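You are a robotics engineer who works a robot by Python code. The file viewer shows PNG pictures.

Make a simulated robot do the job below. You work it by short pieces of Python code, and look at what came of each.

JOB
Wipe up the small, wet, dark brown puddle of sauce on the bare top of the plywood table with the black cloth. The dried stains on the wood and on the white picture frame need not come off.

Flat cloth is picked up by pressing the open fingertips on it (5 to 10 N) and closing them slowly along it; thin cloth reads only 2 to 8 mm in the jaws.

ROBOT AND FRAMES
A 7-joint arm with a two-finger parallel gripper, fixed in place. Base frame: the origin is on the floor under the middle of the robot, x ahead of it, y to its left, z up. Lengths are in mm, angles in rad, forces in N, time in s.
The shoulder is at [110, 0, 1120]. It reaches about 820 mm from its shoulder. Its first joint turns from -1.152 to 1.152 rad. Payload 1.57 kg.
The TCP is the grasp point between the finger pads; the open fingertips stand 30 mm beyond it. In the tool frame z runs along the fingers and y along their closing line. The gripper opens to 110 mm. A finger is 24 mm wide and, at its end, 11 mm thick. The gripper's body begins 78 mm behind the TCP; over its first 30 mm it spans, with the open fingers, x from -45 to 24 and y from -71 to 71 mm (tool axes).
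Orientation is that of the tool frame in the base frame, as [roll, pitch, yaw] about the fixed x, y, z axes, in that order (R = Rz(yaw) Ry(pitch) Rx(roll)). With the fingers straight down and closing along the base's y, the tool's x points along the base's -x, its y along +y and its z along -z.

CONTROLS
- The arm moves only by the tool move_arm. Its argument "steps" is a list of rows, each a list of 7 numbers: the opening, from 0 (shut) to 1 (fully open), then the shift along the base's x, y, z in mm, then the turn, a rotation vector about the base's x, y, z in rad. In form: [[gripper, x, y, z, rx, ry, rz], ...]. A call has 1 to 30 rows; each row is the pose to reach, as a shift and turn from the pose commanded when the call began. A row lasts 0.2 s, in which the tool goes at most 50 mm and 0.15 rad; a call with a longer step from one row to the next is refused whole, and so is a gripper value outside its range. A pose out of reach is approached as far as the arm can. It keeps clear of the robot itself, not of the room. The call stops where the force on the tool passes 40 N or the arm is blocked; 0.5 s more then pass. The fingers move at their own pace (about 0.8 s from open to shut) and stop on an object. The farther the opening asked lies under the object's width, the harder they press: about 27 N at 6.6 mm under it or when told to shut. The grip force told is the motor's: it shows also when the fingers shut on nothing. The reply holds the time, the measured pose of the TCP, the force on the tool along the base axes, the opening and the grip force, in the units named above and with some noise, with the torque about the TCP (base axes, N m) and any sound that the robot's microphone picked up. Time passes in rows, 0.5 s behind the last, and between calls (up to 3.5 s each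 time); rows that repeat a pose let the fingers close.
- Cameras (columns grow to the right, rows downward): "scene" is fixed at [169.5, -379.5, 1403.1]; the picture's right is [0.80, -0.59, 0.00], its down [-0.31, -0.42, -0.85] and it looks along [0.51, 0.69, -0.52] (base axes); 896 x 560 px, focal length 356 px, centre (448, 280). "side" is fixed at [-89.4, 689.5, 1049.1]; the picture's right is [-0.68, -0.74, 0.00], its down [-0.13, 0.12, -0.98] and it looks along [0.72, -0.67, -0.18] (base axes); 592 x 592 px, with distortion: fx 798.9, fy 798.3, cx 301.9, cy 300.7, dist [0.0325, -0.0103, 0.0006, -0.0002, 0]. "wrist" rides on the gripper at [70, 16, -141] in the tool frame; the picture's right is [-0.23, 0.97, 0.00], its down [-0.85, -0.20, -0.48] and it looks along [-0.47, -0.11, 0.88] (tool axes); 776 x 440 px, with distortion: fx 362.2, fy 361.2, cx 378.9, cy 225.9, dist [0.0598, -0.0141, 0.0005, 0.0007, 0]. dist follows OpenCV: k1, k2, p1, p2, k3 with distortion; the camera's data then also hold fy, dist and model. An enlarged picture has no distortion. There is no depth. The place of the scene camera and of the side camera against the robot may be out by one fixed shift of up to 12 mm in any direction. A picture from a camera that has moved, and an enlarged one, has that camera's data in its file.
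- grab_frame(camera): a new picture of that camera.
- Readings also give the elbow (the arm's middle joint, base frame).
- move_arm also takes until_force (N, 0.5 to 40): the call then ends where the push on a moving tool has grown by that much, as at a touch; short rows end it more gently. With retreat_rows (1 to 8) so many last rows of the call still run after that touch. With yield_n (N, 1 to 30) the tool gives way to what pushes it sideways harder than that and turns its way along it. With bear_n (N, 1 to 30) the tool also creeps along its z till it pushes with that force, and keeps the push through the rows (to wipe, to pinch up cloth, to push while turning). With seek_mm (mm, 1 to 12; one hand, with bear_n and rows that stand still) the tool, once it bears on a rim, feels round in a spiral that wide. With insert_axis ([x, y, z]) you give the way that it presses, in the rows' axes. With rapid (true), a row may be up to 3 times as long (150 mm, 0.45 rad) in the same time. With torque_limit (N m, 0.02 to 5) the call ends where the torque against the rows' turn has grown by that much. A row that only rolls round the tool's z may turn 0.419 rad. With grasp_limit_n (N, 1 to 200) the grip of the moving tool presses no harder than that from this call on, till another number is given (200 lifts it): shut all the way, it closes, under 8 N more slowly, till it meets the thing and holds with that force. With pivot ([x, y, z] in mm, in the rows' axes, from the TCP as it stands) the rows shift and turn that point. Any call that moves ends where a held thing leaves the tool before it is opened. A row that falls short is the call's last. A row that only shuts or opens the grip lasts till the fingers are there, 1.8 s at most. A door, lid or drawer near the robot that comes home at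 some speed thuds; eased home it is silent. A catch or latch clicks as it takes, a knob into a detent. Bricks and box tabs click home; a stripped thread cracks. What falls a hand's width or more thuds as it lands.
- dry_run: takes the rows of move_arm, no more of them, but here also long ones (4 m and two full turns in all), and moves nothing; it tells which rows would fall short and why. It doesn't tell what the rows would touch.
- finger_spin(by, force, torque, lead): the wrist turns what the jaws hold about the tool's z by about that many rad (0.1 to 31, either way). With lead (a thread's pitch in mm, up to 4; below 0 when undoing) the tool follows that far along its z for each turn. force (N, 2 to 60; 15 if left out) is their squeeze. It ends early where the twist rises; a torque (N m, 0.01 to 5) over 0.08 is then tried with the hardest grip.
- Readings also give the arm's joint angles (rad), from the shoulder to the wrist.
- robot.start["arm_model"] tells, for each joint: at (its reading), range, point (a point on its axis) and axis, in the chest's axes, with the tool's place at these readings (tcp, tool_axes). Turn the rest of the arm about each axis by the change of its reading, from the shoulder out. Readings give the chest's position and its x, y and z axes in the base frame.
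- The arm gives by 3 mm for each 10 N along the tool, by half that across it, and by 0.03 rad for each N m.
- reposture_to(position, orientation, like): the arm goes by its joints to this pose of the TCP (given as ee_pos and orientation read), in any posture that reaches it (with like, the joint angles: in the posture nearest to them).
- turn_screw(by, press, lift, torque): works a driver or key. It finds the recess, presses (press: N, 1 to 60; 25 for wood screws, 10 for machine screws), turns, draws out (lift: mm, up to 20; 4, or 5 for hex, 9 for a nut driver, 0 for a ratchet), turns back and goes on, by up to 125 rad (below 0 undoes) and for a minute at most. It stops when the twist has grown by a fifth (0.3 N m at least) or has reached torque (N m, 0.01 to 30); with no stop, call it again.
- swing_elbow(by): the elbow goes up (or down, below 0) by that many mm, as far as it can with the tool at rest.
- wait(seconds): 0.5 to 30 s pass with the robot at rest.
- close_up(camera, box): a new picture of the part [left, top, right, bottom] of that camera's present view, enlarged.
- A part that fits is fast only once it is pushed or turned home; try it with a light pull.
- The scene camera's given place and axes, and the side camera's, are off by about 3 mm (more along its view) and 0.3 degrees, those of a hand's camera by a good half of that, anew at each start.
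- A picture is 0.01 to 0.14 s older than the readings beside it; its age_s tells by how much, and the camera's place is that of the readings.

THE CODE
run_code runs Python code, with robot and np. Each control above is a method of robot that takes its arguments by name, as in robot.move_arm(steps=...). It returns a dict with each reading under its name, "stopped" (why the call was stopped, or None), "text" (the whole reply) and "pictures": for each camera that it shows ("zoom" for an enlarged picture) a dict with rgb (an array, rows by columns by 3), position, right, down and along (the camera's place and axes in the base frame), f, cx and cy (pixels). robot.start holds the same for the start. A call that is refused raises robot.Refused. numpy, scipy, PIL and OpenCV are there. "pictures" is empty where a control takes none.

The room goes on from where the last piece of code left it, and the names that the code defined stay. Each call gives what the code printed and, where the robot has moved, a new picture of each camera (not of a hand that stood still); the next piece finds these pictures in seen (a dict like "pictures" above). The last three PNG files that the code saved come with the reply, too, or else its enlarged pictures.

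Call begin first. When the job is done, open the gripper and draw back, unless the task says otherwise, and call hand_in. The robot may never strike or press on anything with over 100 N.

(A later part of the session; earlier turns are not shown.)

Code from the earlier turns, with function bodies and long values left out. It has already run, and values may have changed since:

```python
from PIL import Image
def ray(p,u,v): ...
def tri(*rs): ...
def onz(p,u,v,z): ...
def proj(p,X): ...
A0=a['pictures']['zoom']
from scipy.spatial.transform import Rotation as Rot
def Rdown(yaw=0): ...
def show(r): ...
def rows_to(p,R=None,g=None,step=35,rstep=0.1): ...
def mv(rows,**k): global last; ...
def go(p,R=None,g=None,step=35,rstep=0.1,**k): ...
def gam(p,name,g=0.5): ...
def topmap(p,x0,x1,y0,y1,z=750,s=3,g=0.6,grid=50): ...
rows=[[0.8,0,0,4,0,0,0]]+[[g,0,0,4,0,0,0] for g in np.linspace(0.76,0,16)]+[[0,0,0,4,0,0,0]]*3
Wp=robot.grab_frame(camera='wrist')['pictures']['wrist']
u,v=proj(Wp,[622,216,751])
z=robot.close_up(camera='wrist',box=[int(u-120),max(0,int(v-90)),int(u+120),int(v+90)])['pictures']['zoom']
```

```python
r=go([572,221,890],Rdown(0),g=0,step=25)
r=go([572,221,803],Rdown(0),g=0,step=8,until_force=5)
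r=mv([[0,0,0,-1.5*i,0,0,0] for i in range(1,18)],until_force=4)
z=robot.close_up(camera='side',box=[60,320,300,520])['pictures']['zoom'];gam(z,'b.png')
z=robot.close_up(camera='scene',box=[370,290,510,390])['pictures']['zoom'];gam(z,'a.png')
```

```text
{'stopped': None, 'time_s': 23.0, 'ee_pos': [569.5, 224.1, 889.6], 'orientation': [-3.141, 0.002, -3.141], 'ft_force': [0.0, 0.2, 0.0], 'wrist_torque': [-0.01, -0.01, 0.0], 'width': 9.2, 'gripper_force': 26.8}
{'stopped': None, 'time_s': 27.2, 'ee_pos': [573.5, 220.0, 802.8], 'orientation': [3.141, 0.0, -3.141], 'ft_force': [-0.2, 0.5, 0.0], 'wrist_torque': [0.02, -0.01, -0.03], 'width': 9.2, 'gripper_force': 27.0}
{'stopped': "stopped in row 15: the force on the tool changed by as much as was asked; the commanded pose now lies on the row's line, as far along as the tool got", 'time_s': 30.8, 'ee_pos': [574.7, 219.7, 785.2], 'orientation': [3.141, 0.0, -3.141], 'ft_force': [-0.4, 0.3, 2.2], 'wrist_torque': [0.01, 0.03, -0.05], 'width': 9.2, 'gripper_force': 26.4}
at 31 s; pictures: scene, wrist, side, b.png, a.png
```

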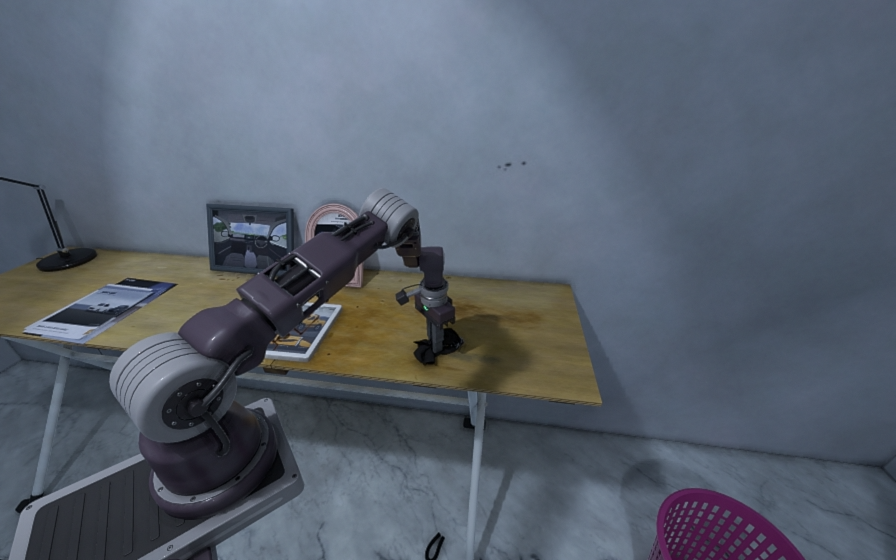

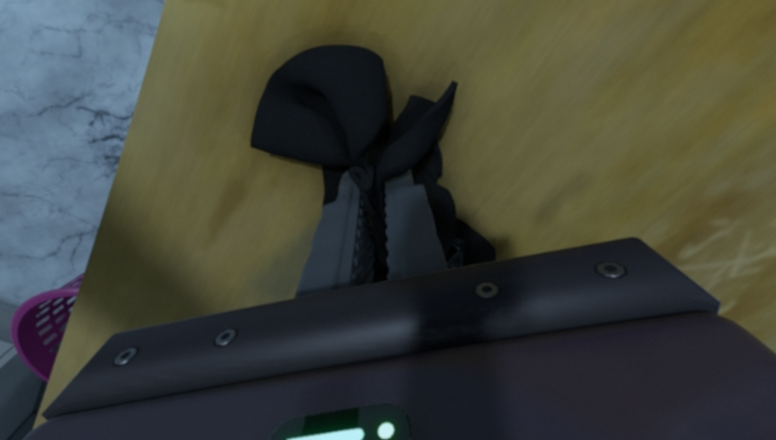

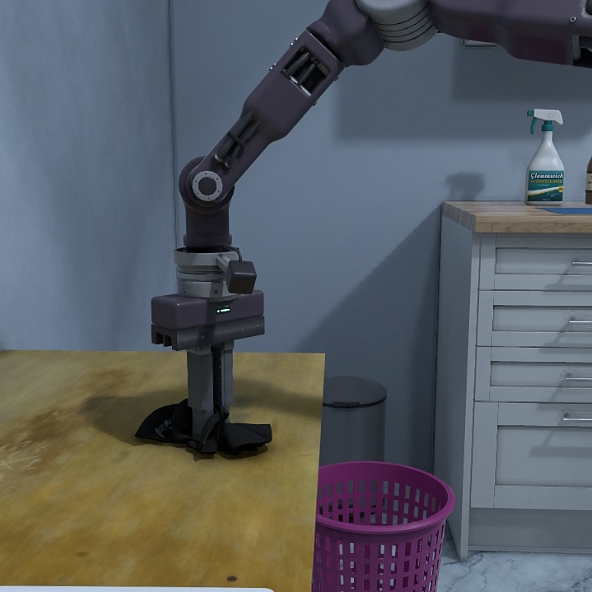

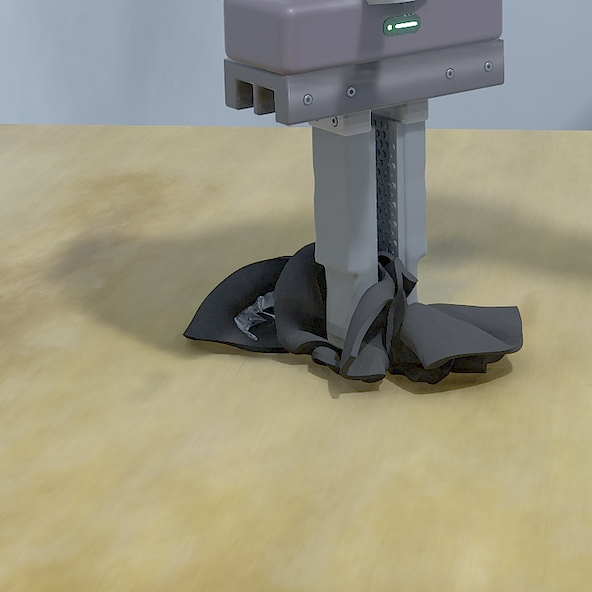

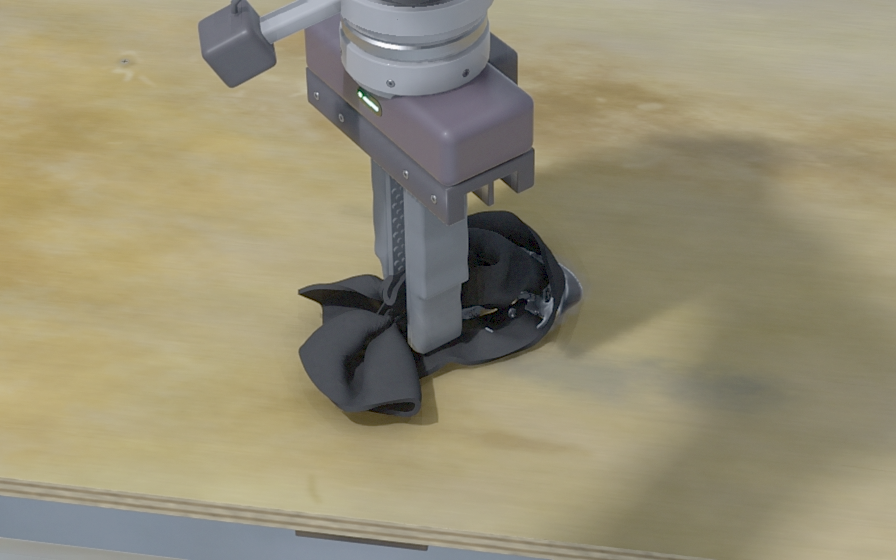

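```python
rows=[[0,0,0,0,0,0,0]]*2+[[0,4*i,0,0,0,0,0] for i in range(1,27)]+[[0,104,0,0,0,0,0]]*2
r=mv(rows,bear_n=6);print(r['text'])
z=robot.close_up(camera='side',box=[60,320,300,520])['pictures']['zoom'];gam(z,'b.png')
z=robot.close_up(camera='scene',box=[390,290,530,390])['pictures']['zoom'];gam(z,'a.png')
```

```text
{'stopped': None, 'time_s': 36.0, 'ee_pos': [648.9, 219.5, 783.1], 'orientation': [3.136, 0.004, -3.137], 'ft_force': [-0.4, -1.1, 5.3], 'wrist_torque': [-0.05, 0.02, -0.02], 'width': 9.2, 'gripper_force': 26.8}
time_s: 36.0
ee_pos: [648.9, 219.5, 783.1]
orientation: [3.136, 0.004, -3.137]
ft_force: [-0.4, -1.1, 5.3]
wrist_torque: [-0.05, 0.02, -0.02]
width: 9.2
gripper_force: 26.8
joint angles: [-0.361, 1.648, 0.822, 0.332, -0.867, 1.269, 0.607]
elbow: [412.7, 134.2, 1076.6]
out of reach, approached as far as the arm can: row 22 (row 22: the arm is stretched; short by 4.0 mm and 0.0 rad)
joints allow a turn about the tool's z of: [2.269, -3.665]
chest position: [108.3, -0.3, 1119.6]
chest axes: [[1.0, 0.0, 0.0001], [0.0, 1.0, 0.0], [-0.0001, 0.0, 1.0]]
at 37 s; pictures: scene, wrist, side, b.png, a.png
```

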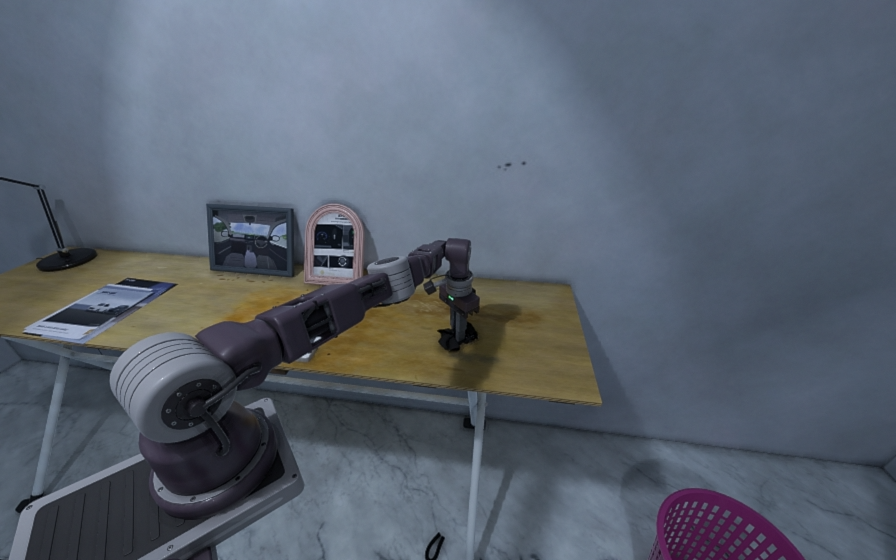

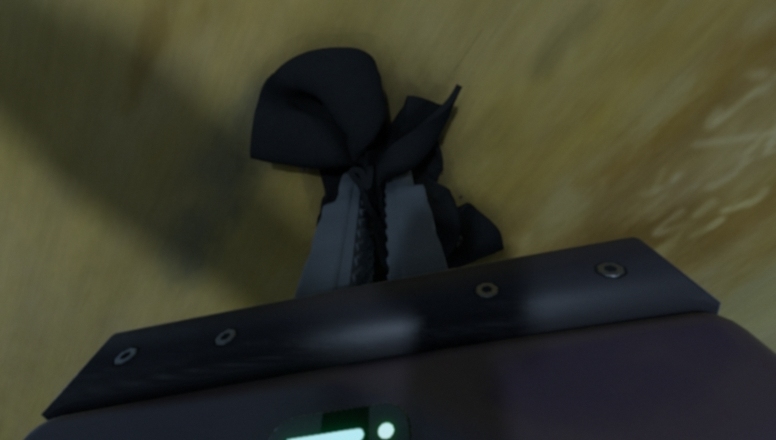

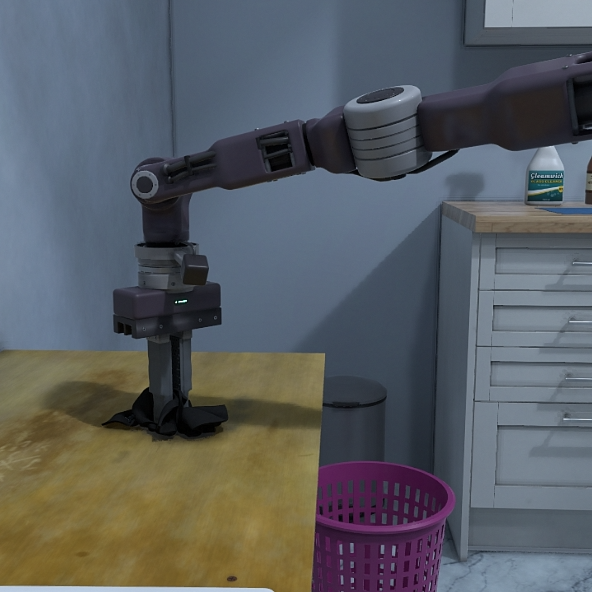

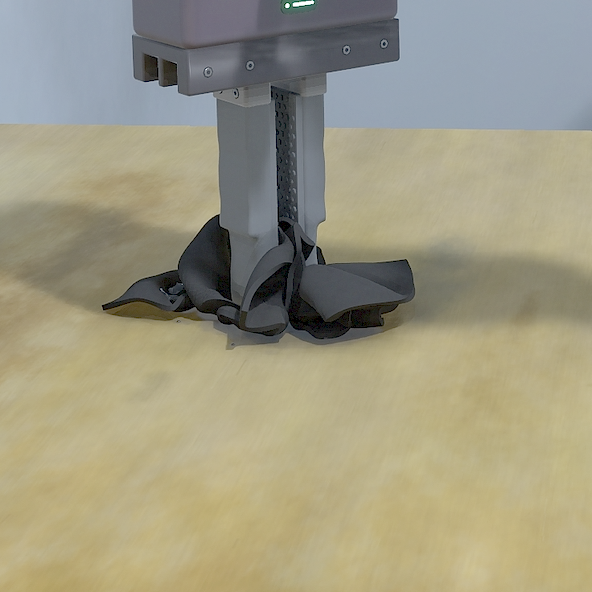

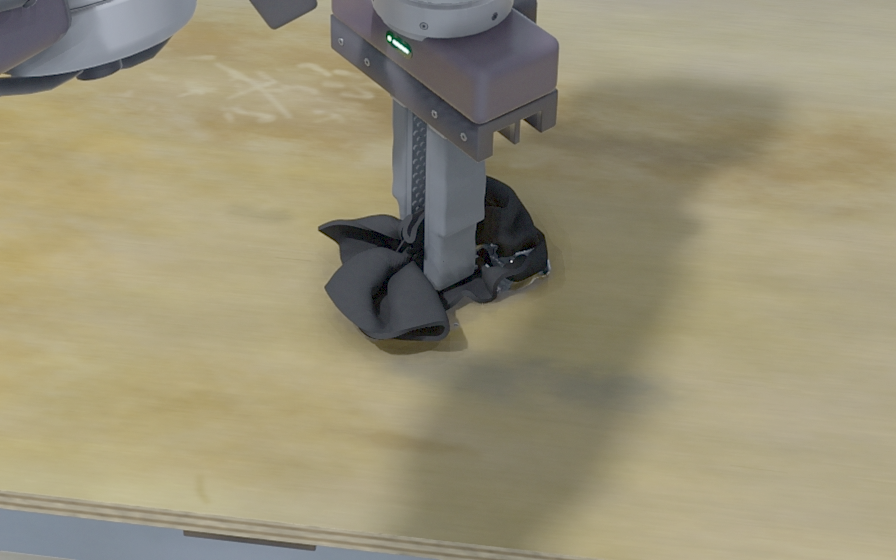

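```python
r=robot.wait(seconds=3);last=r;show(r)
r=go([645,218,880],Rdown(0),g=0,step=8)
r=robot.wait(seconds=2);last=r
z=robot.close_up(camera='side',box=[60,300,300,500])['pictures']['zoom'];gam(z,'b.png')
z=robot.close_up(camera='scene',box=[390,290,530,390])['pictures']['zoom'];gam(z,'a.png',0.7)
```

```text
{'stopped': None, 'time_s': 39.7, 'ee_pos': [649.3, 219.7, 783.1], 'orientation': [3.138, -0.002, -3.136], 'ft_force': [-1.7, 0.5, 5.6], 'wrist_torque': [-0.03, 0.02, 0.03], 'width': 9.1, 'gripper_force': 27.0}
{'stopped': None, 'time_s': 42.8, 'ee_pos': [645.8, 217.2, 878.8], 'orientation': [-3.138, -0.005, 3.14], 'ft_force': [0.2, -0.1, -0.3], 'wrist_torque': [0.0, 0.03, -0.02], 'width': 9.1, 'gripper_force': 26.7}
at 45 s; pictures: scene, wrist, side, b.png, a.png
```

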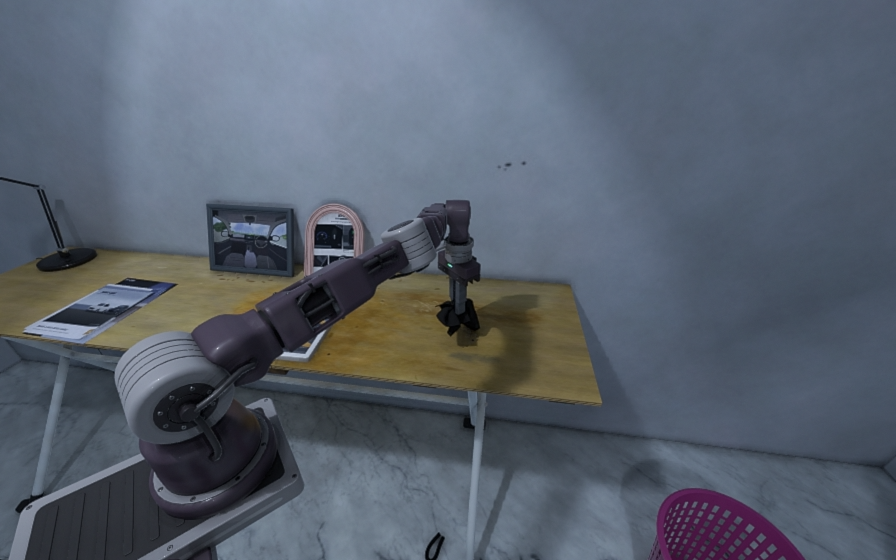

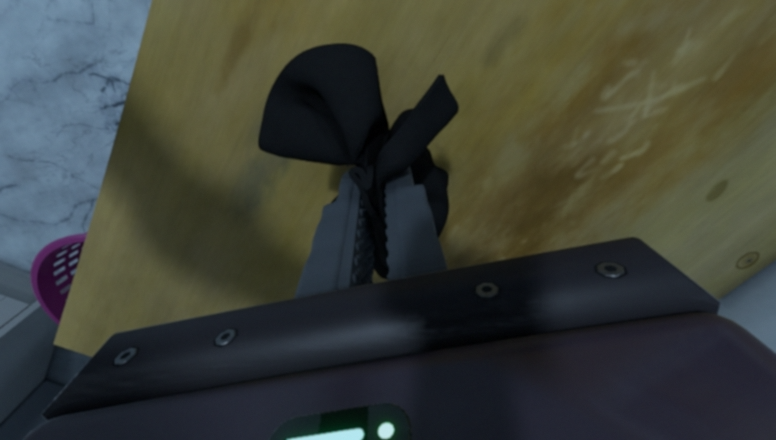

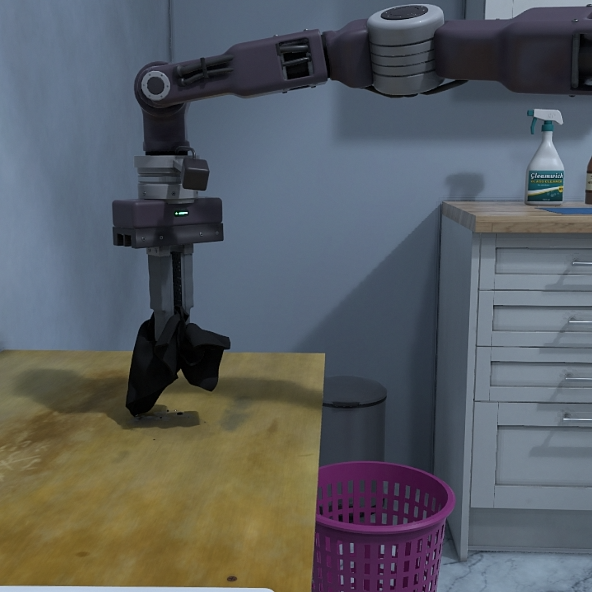

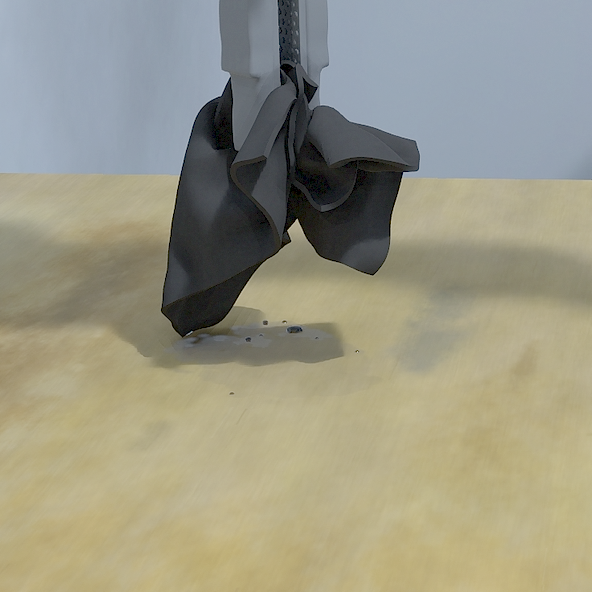

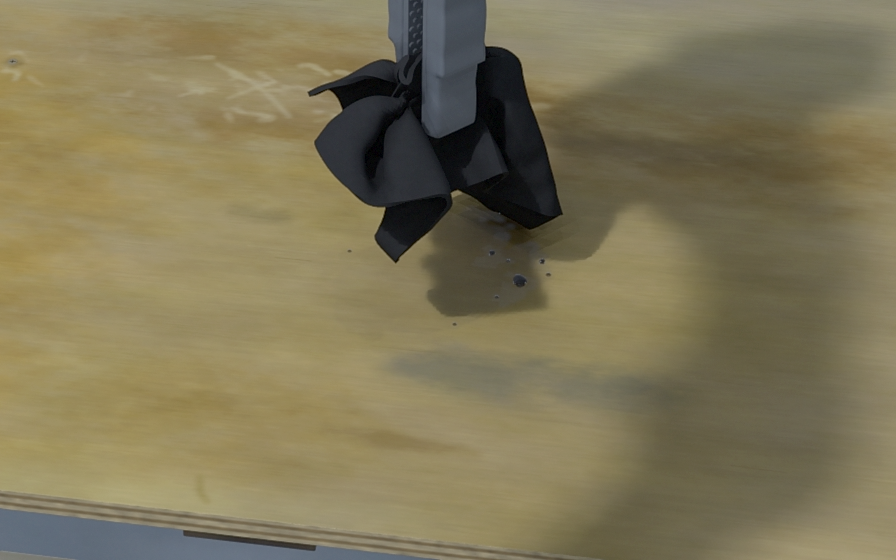

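```python
A1=z
for u,v in [(520,281),(492,253),(542,261),(548,274),(496,297),(454,324),(349,251),(515,235)]: print(onz(A1,u,v,750)+[7,7,0])
rows=rows_to([675,100,915],Rdown(0),0,step=20)
print(robot.dry_run(steps=rows)['text'])
r=mv(rows)
Wp=robot.grab_frame(camera='wrist')['pictures']['wrist']
u,v=proj(Wp,[680,230,751]);print(u,v)
z=robot.close_up(camera='wrist',box=[int(u-130),max(0,int(v-110)),int(u+130),int(v+90)])['pictures']['zoom'];Wz2=z;gam(z,'w.png',0.7)
s=robot.close_up(camera='scene',box=[420,305,510,365])['pictures']['zoom'];gam(s,'a.png',0.7)
Image.fromarray(np.hstack([topmap(z,580,780,130,330,z=750,s=3),topmap(s,580,780,130,330,z=750,s=3)])).save('t.png')
```

```text
[677.6 190.2 750. ]
[679.8 214.7 750. ]
[696.  195.2 750. ]
[692.1 185.9 750. ]
[660.6 188.1 750. ]
[632.3 185.2 750. ]
[623.  258.6 750. ]
[698.1 218.6 750. ]
every row is in reach
{'stopped': None, 'time_s': 46.8, 'ee_pos': [674.7, 101.1, 914.9], 'orientation': [3.139, 0.001, 3.139], 'ft_force': [1.0, 0.4, -0.7], 'wrist_torque': [-0.05, 0.03, 0.0], 'width': 9.1, 'gripper_force': 26.9}
539.5132624693814 95.43021789528007
at 48 s; pictures: scene, wrist, side, w.png, a.png, t.png
```

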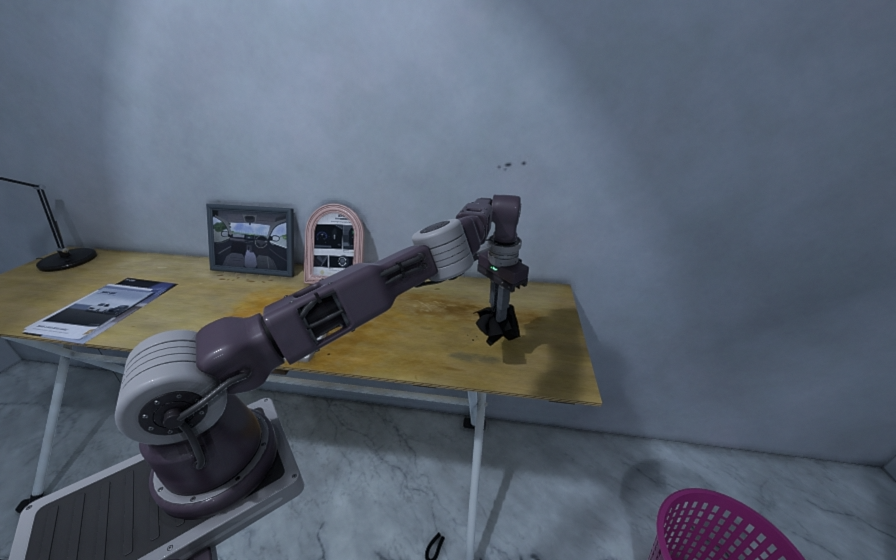

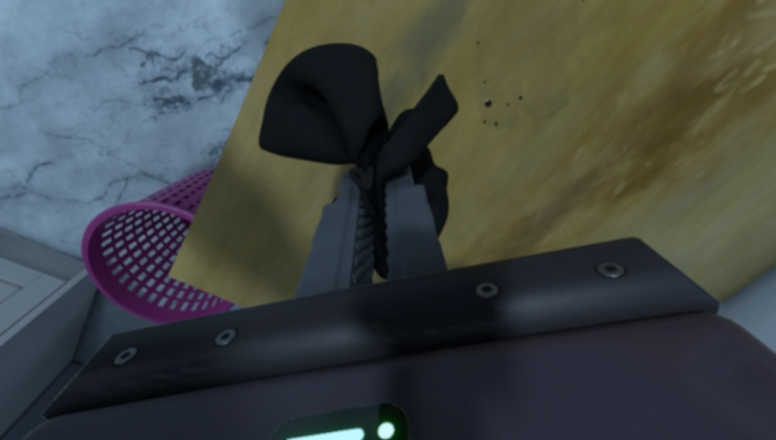

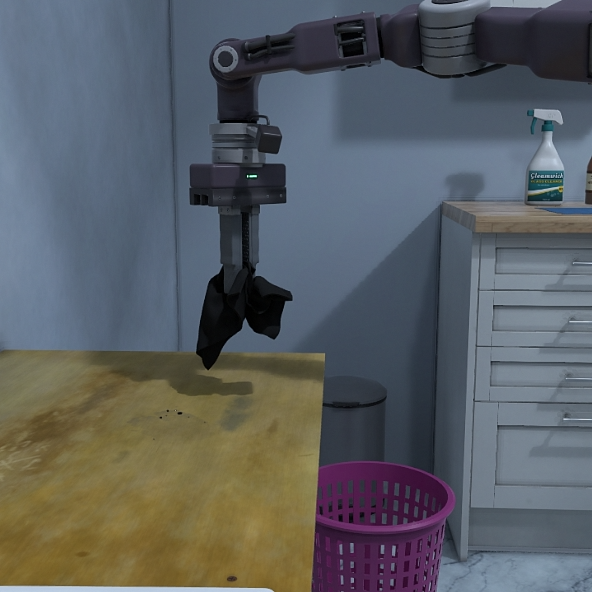

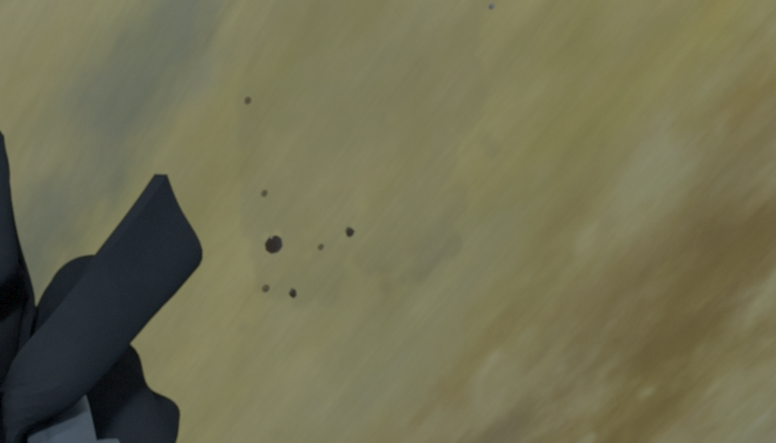

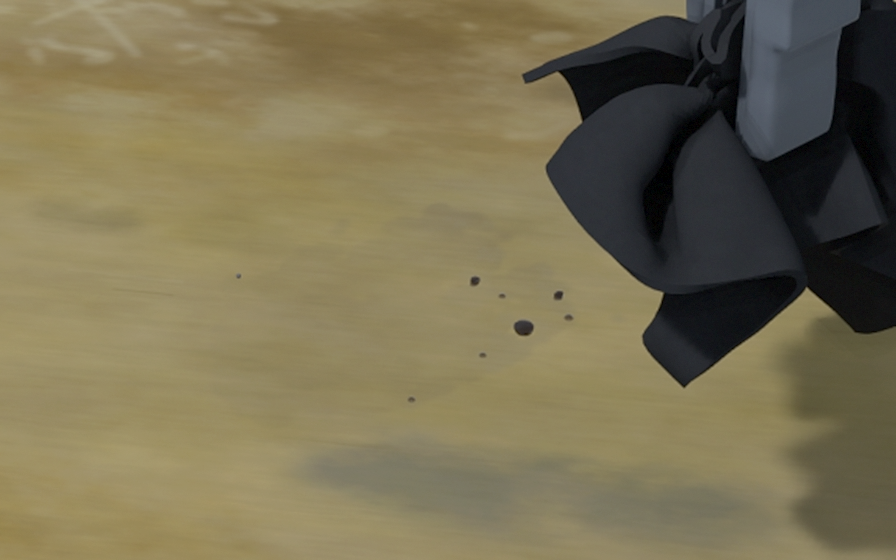

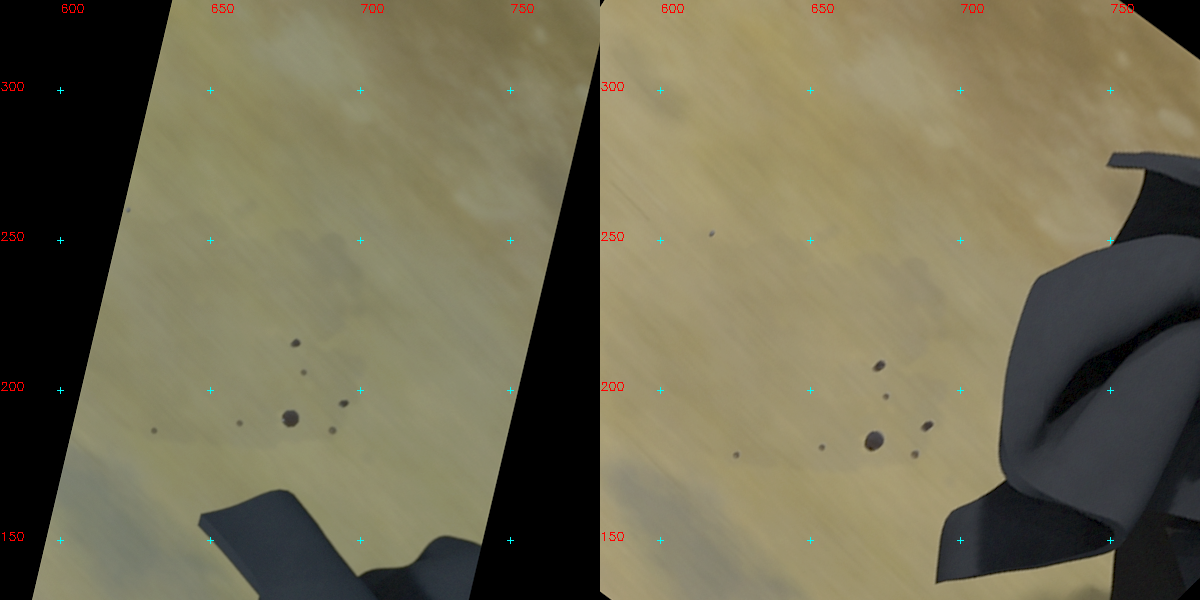

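```python
def Rlean(a,yaw=0): return Rot.from_euler('z',yaw)*Rot.from_euler('y',-a)*Rot.from_matrix(np.diag([-1.,1,-1]))
print(Rlean(0.4).as_matrix().round(2))
def dry(pts,R):
    p0=np.array(last['ee_pos']);R0=Rot.from_euler('xyz',last['orientation'])
    rv=(R*R0.inv()).as_rotvec()
    return robot.dry_run(steps=[[0,*map(float,np.array(p)-p0),*map(float,rv)] for p in pts])['text']
for a_ in (0.3,0.4,0.5,0.6):
    print(a_,dry([[700,190,880],[700,190,785],[715,190,785],[725,190,785],[715,220,785],[725,220,785],[705,255,785],[715,255,785],[590,255,785]],Rlean(a_,0.3)))
```

```text
[[-0.92  0.    0.39]
 [ 0.    1.    0.  ]
 [-0.39  0.   -0.92]]
0.3 would fall short: row 8 (row 8: the arm is stretched; short by 4.0 mm and 0.0 rad; another posture of the arm reaches the last pose)
0.4 every row is in reach
0.5 every row is in reach
0.6 every row is in reach
at 48 s; pictures: scene, wrist, side
```

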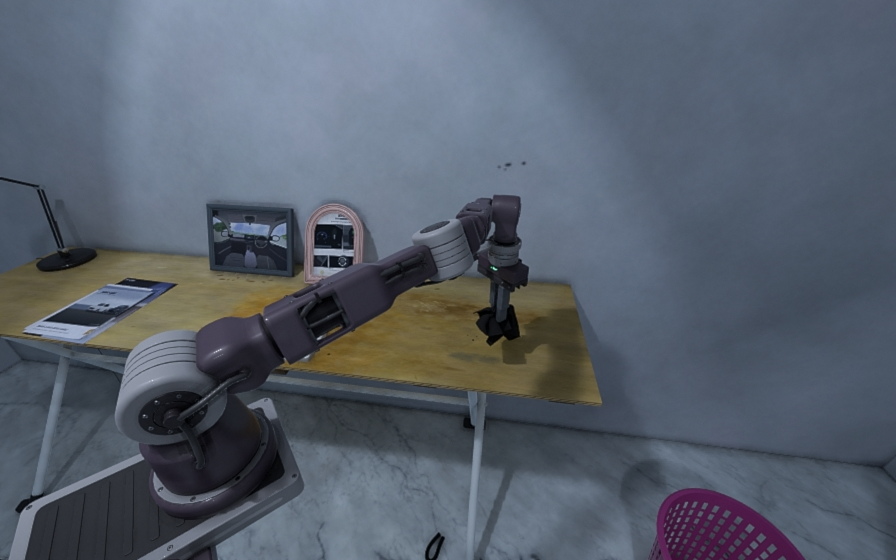

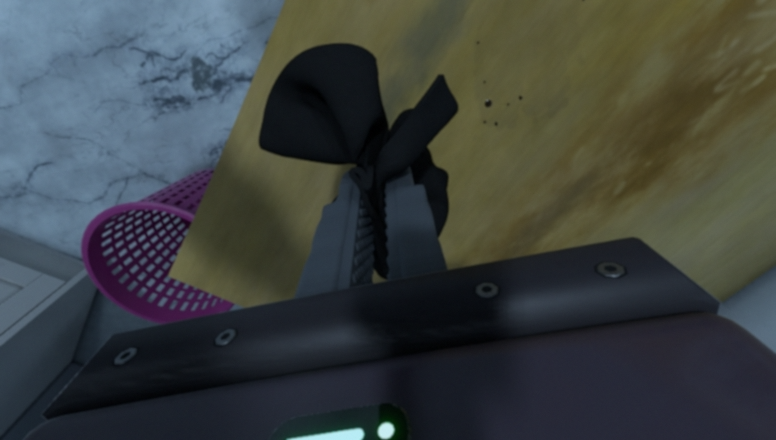

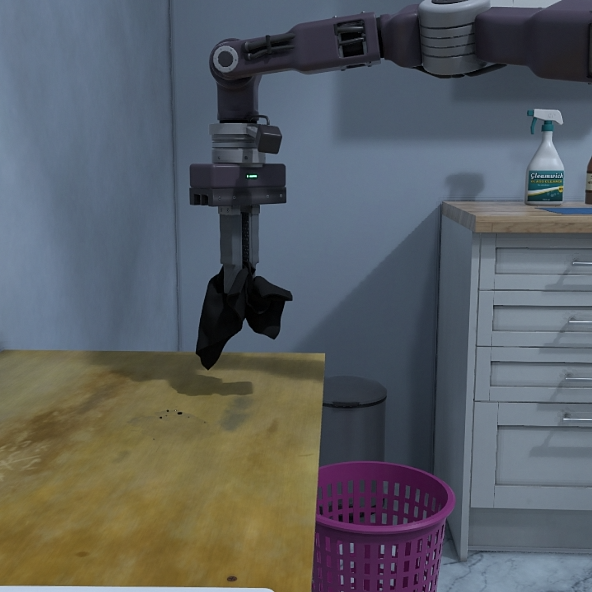

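```python
RL=Rlean(0.45,0.2)
r=go([720,193,890],RL,g=0,step=20,rstep=0.06)
r=go([720,193,805],RL,g=0,step=8,until_force=5)
r=mv([[0,0,0,-1.5*i,0,0,0] for i in range(1,19)],until_force=4)
z=robot.close_up(camera='side',box=[60,300,300,500])['pictures']['zoom'];gam(z,'b.png')
z=robot.close_up(camera='scene',box=[410,280,550,380])['pictures']['zoom'];gam(z,'a.png')
```

```text
{'stopped': None, 'time_s': 50.8, 'ee_pos': [720.2, 192.9, 889.5], 'orientation': [3.141, 0.453, -2.94], 'ft_force': [-0.2, -0.4, -0.5], 'wrist_torque': [0.0, -0.04, -0.06], 'width': 9.1, 'gripper_force': 27.3}
{'stopped': None, 'time_s': 54.7, 'ee_pos': [720.7, 191.9, 805.9], 'orientation': [3.141, 0.453, -2.94], 'ft_force': [0.7, 0.0, 0.4], 'wrist_torque': [0.01, -0.01, -0.08], 'width': 9.1, 'gripper_force': 27.3}
{'stopped': "stopped in row 15: the force on the tool changed by as much as was asked; the commanded pose now lies on the row's line, as far along as the tool got", 'time_s': 58.3, 'ee_pos': [721.0, 192.1, 788.6], 'orientation': [3.141, 0.453, -2.942], 'ft_force': [-0.4, 0.4, 2.6], 'wrist_torque': [0.0, 0.02, -0.09], 'width': 9.1, 'gripper_force': 27.1}
at 58 s; pictures: scene, wrist, side, b.png, a.png
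```

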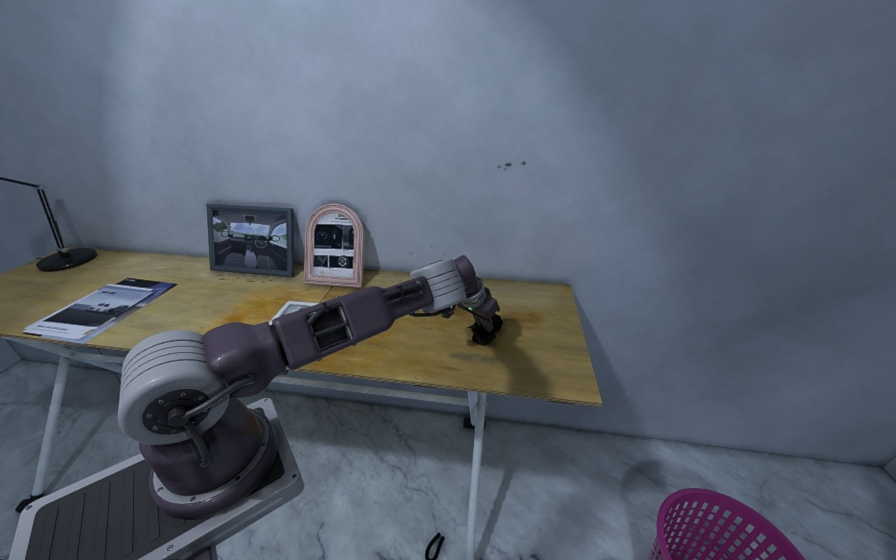

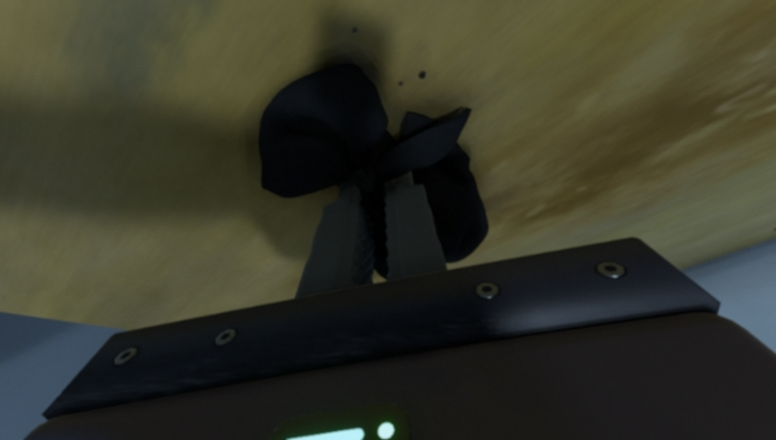

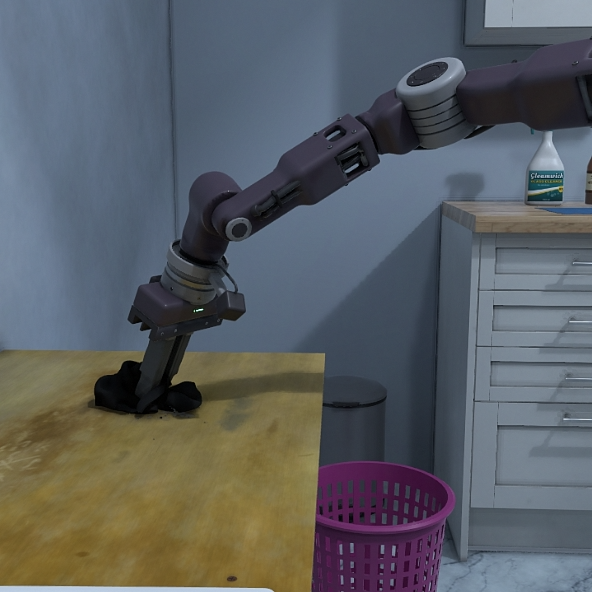

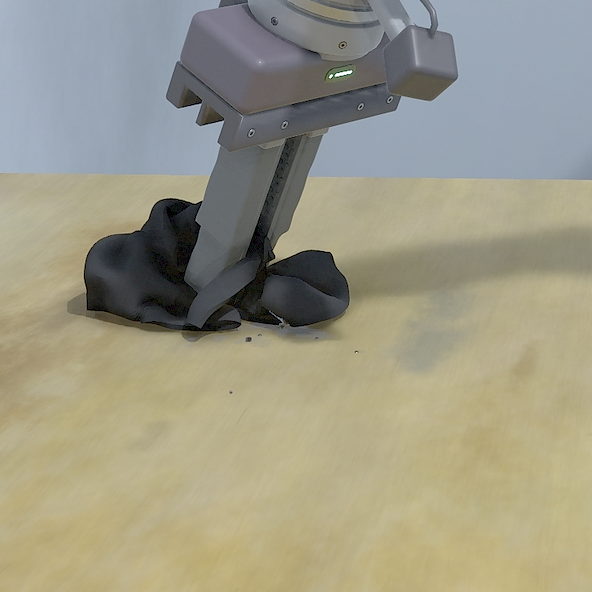

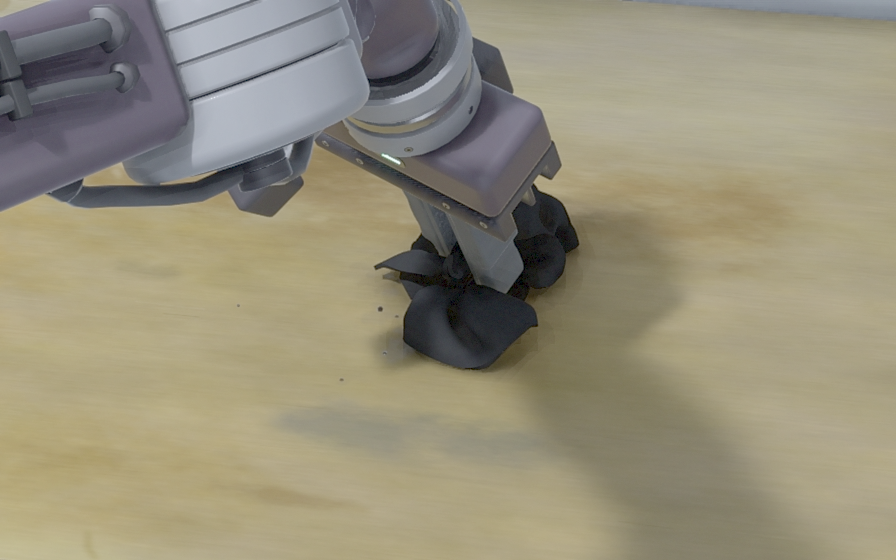

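```python
def wipe(pts,n=6,step=5):
    p0=np.array(last['ee_pos'][:2]);cur=p0.copy();rows=[[0,0,0,0,0,0,0]]
    for p in pts:
        p=np.array(p,float);k=int(max(1,np.ceil(np.linalg.norm(p-cur)/step)))
        for i in range(1,k+1):
            q=cur+(p-cur)*i/k-p0;rows.append([0,q[0],q[1],0,0,0,0])
        cur=p
    rows.append(rows[-1])
    assert len(rows)<=30,len(rows)
    r=mv(rows,bear_n=n)
    if 'out of reach' in r['text']: print('REACH',r['text'])
    return r
r=wipe([[590,192]])
z=robot.close_up(camera='side',box=[60,300,300,500])['pictures']['zoom'];gam(z,'b.png')
z=robot.close_up(camera='scene',box=[390,290,530,390])['pictures']['zoom'];gam(z,'a.png')
```

```text
{'stopped': None, 'time_s': 64.3, 'ee_pos': [596.2, 193.4, 786.7], 'orientation': [-3.138, 0.465, -2.937], 'ft_force': [3.7, 0.3, 14.6], 'wrist_torque': [-0.09, -0.19, -0.03], 'width': 9.2, 'gripper_force': 27.0}
at 65 s; pictures: scene, wrist, side, b.png, a.png
```

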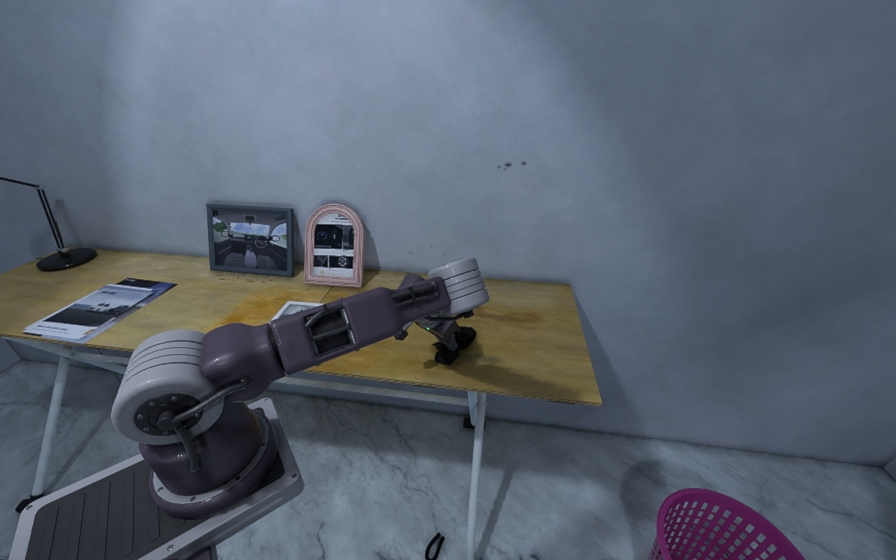

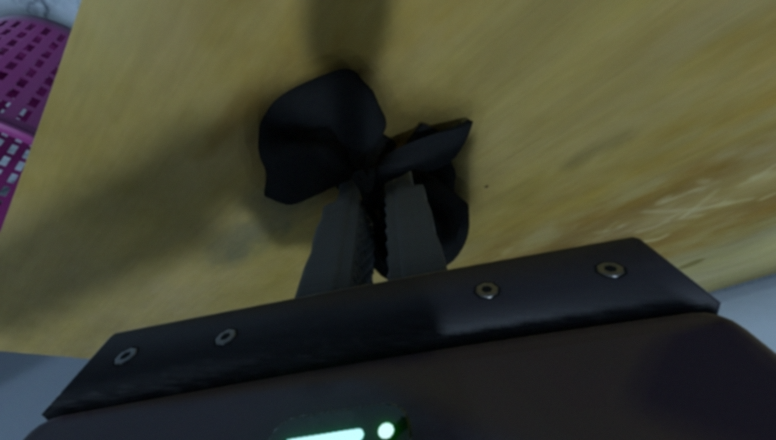

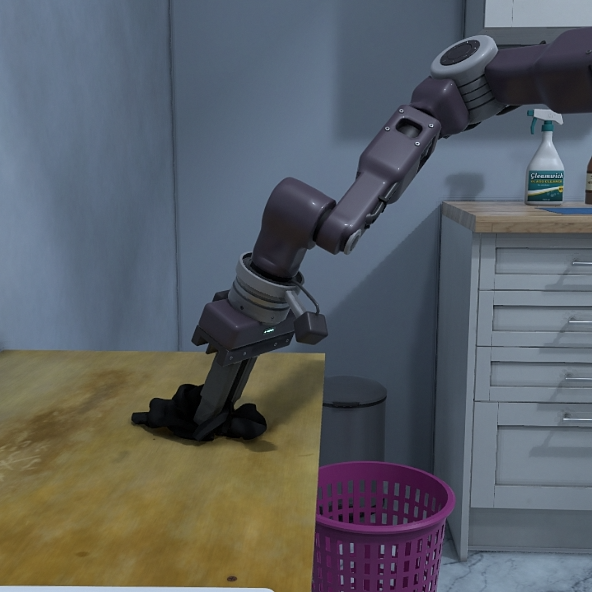

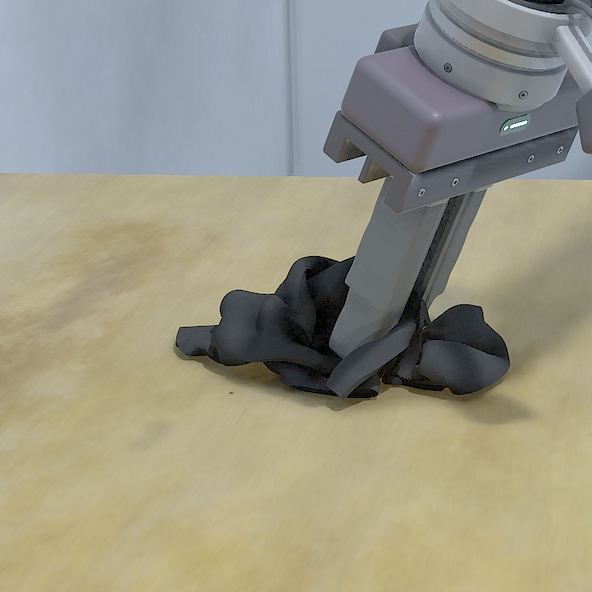

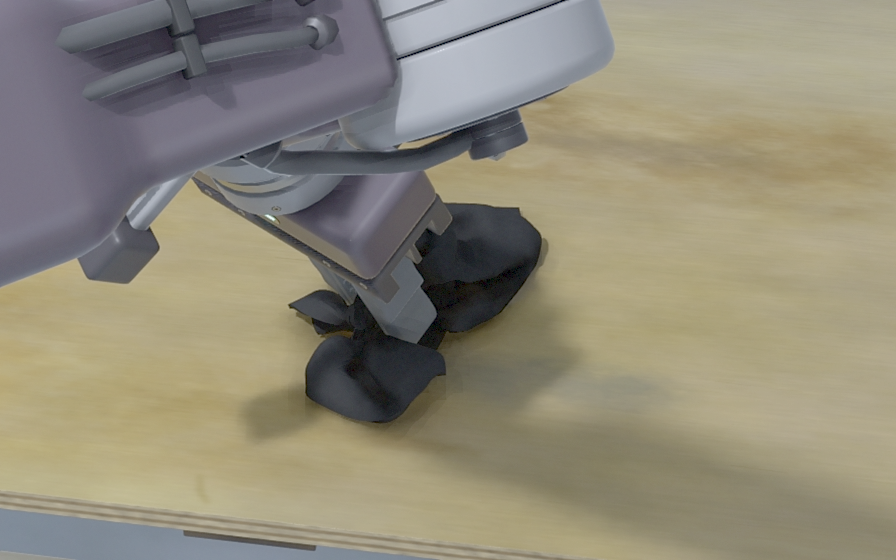

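```python
def stroke(p0,p1,n=4,R=None):
    R=RL if R is None else R
    p=np.array(last['ee_pos'])
    go([p[0],p[1],850],R,g=0,step=12)
    go([p0[0],p0[1],850],R,g=0,step=20)
    go([p0[0],p0[1],800],R,g=0,step=8,until_force=5)
    mv([[0,0,0,-1.5*i,0,0,0] for i in range(1,14)],until_force=3)
    return wipe([p1],n=n)
r=stroke([718,216],[588,216])
r=stroke([718,240],[588,240])
z=robot.close_up(camera='side',box=[60,300,300,500])['pictures']['zoom'];gam(z,'b.png')
```

```text
{'stopped': None, 'time_s': 66.7, 'ee_pos': [592.5, 192.4, 840.5], 'orientation': [3.142, 0.435, -2.947], 'ft_force': [0.3, -0.5, -0.6], 'wrist_torque': [0.0, 0.0, -0.07], 'width': 9.1, 'gripper_force': 27.8}
{'stopped': None, 'time_s': 68.7, 'ee_pos': [718.9, 214.5, 853.4], 'orientation': [3.135, 0.448, -2.941], 'ft_force': [0.3, -0.2, -1.0], 'wrist_torque': [-0.03, 0.0, -0.07], 'width': 9.1, 'gripper_force': 26.9}
{'stopped': None, 'time_s': 71.5, 'ee_pos': [719.0, 218.0, 798.4], 'orientation': [-3.139, 0.454, -2.942], 'ft_force': [-0.7, 0.2, 0.0], 'wrist_torque': [0.02, 0.01, -0.07], 'width': 9.1, 'gripper_force': 27.1}
{'stopped': "stopped in row 11: the force on the tool changed by as much as was asked; the commanded pose now lies on the row's line, as far along as the tool got", 'time_s': 74.2, 'ee_pos': [717.1, 218.0, 787.3], 'orientation': [-3.137, 0.454, -2.942], 'ft_force': [1.1, 0.0, 2.5], 'wrist_torque': [0.01, -0.01, -0.06], 'width': 9.1, 'gripper_force': 27.1}
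{'stopped': None, 'time_s': 80.1, 'ee_pos': [593.4, 216.9, 785.4], 'orientation': [-3.136, 0.459, -2.936], 'ft_force': [3.7, 0.5, 13.1], 'wrist_torque': [-0.05, -0.15, -0.03], 'width': 9.2, 'gripper_force': 26.9}
{'stopped': None, 'time_s': 81.7, 'ee_pos': [590.7, 217.1, 844.4], 'orientation': [-3.141, 0.442, -2.943], 'ft_force': [-0.2, -0.2, 0.0], 'wrist_torque': [0.0, 0.02, -0.08], 'width': 9.1, 'gripper_force': 26.6}
{'stopped': None, 'time_s': 83.7, 'ee_pos': [717.4, 238.1, 852.2], 'orientation': [3.136, 0.452, -2.949], 'ft_force': [-0.1, -0.5, -0.3], 'wrist_torque': [-0.01, -0.01, -0.08], 'width': 9.1, 'gripper_force': 27.0}
{'stopped': None, 'time_s': 86.3, 'ee_pos': [719.6, 241.2, 797.3], 'orientation': [-3.139, 0.455, -2.938], 'ft_force': [0.4, 0.2, 0.0], 'wrist_torque': [-0.01, 0.01, -0.07], 'width': 9.1, 'gripper_force': 27.2}
{'stopped': "stopped in row 10: the force on the tool changed by as much as was asked; the commanded pose now lies on the row's line, as far along as the tool got", 'time_s': 88.9, 'ee_pos': [720.2, 242.2, 787.7], 'orientation': [-3.133, 0.448, -2.938], 'ft_force': [0.4, 0.8, 2.5], 'wrist_torque': [0.03, 0.07, -0.09], 'width': 9.1, 'gripper_force': 27.5}
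{'stopped': None, 'time_s': 95.0, 'ee_pos': [592.3, 239.4, 785.1], 'orientation': [-3.135, 0.461, -2.941], 'ft_force': [3.0, 1.1, 12.6], 'wrist_torque': [-0.04, -0.16, -0.06], 'width': 9.2, 'gripper_force': 26.7}
at 95 s; pictures: scene, wrist, side, b.png
```

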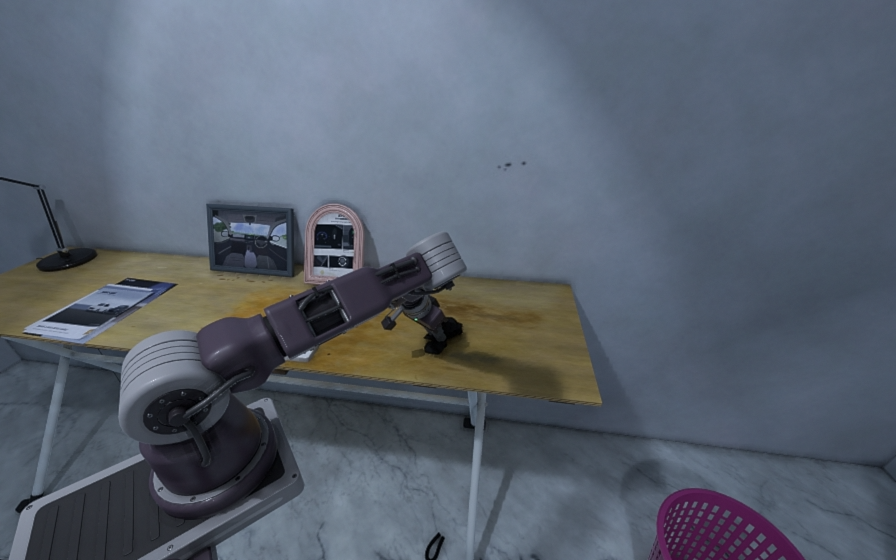

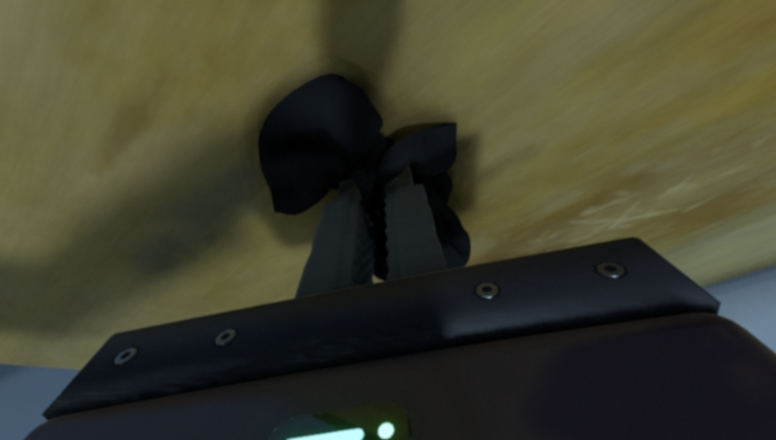

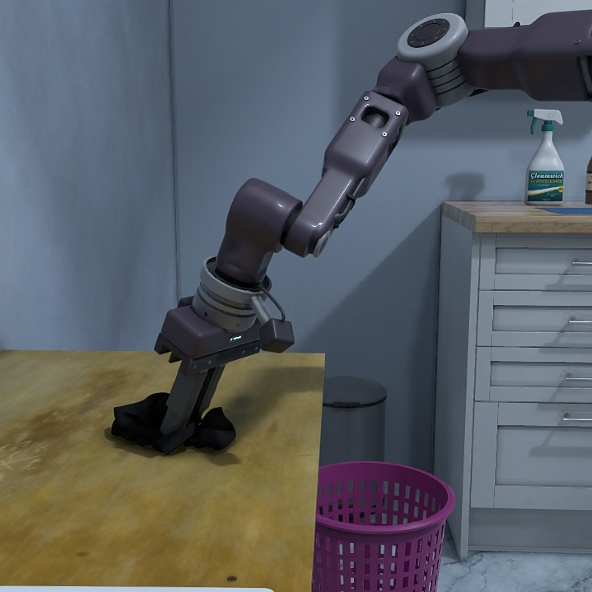

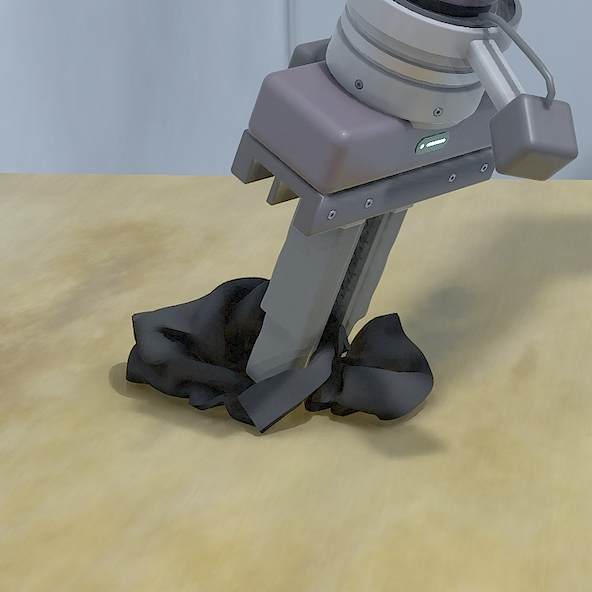

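```python
r=stroke([712,258],[588,260])
p=np.array(last['ee_pos']);go([p[0],p[1],890],RL,g=0,step=10)
def inspect():
    go([680,95,925],Rdown(0),g=0,step=20,rstep=0.06)
    Wp=robot.grab_frame(camera='wrist')['pictures']['wrist']
    z=robot.close_up(camera='wrist',box=[410,0,700,200])['pictures']['zoom']
    s=robot.close_up(camera='scene',box=[400,295,520,375])['pictures']['zoom'];gam(s,'a.png',0.7)
    b=robot.close_up(camera='side',box=[90,360,270,500])['pictures']['zoom'];gam(b,'b.png',0.7)
    Image.fromarray(np.hstack([topmap(z,540,780,120,340,z=750,s=2.5),topmap(s,540,780,120,340,z=750,s=2.5)])).save('t.png')
    return z,s,b
z,s,b=inspect()
```

```text
{'stopped': None, 'time_s': 96.6, 'ee_pos': [589.8, 240.1, 844.8], 'orientation': [-3.141, 0.439, -2.933], 'ft_force': [-0.5, -0.1, -0.3], 'wrist_torque': [-0.03, 0.0, -0.09], 'width': 9.1, 'gripper_force': 26.7}
{'stopped': None, 'time_s': 98.6, 'ee_pos': [712.4, 257.7, 849.5], 'orientation': [3.137, 0.446, -2.944], 'ft_force': [-0.4, -1.3, -0.7], 'wrist_torque': [-0.02, 0.01, -0.09], 'width': 9.2, 'gripper_force': 27.3}
{'stopped': None, 'time_s': 101.1, 'ee_pos': [711.1, 257.9, 802.1], 'orientation': [-3.141, 0.452, -2.94], 'ft_force': [0.4, -0.2, 0.1], 'wrist_torque': [0.0, 0.05, -0.09], 'width': 9.2, 'gripper_force': 27.0}
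{'stopped': "stopped in row 12: the force on the tool changed by as much as was asked; the commanded pose now lies on the row's line, as far along as the tool got", 'time_s': 104.1, 'ee_pos': [713.1, 258.0, 787.4], 'orientation': [-3.141, 0.452, -2.94], 'ft_force': [-0.2, 0.5, 1.3], 'wrist_torque': [-0.01, 0.03, -0.03], 'width': 9.2, 'gripper_force': 27.1}
{'stopped': None, 'time_s': 110.0, 'ee_pos': [593.6, 261.5, 785.8], 'orientation': [-3.135, 0.461, -2.941], 'ft_force': [3.5, -0.8, 12.1], 'wrist_torque': [-0.07, -0.15, -0.02], 'width': 9.2, 'gripper_force': 27.1}
{'stopped': None, 'time_s': 112.6, 'ee_pos': [592.5, 261.5, 883.5], 'orientation': [3.136, 0.445, -2.947], 'ft_force': [0.2, -0.9, 0.9], 'wrist_torque': [-0.01, 0.02, -0.1], 'width': 9.2, 'gripper_force': 27.3}
{'stopped': None, 'time_s': 115.1, 'ee_pos': [678.0, 93.1, 928.4], 'orientation': [3.139, -0.003, -3.135], 'ft_force': [-0.1, 0.0, -0.4], 'wrist_torque': [0.0, 0.03, 0.06], 'width': 9.1, 'gripper_force': 26.5}
at 117 s; pictures: scene, wrist, side, a.png, b.png, t.png
```

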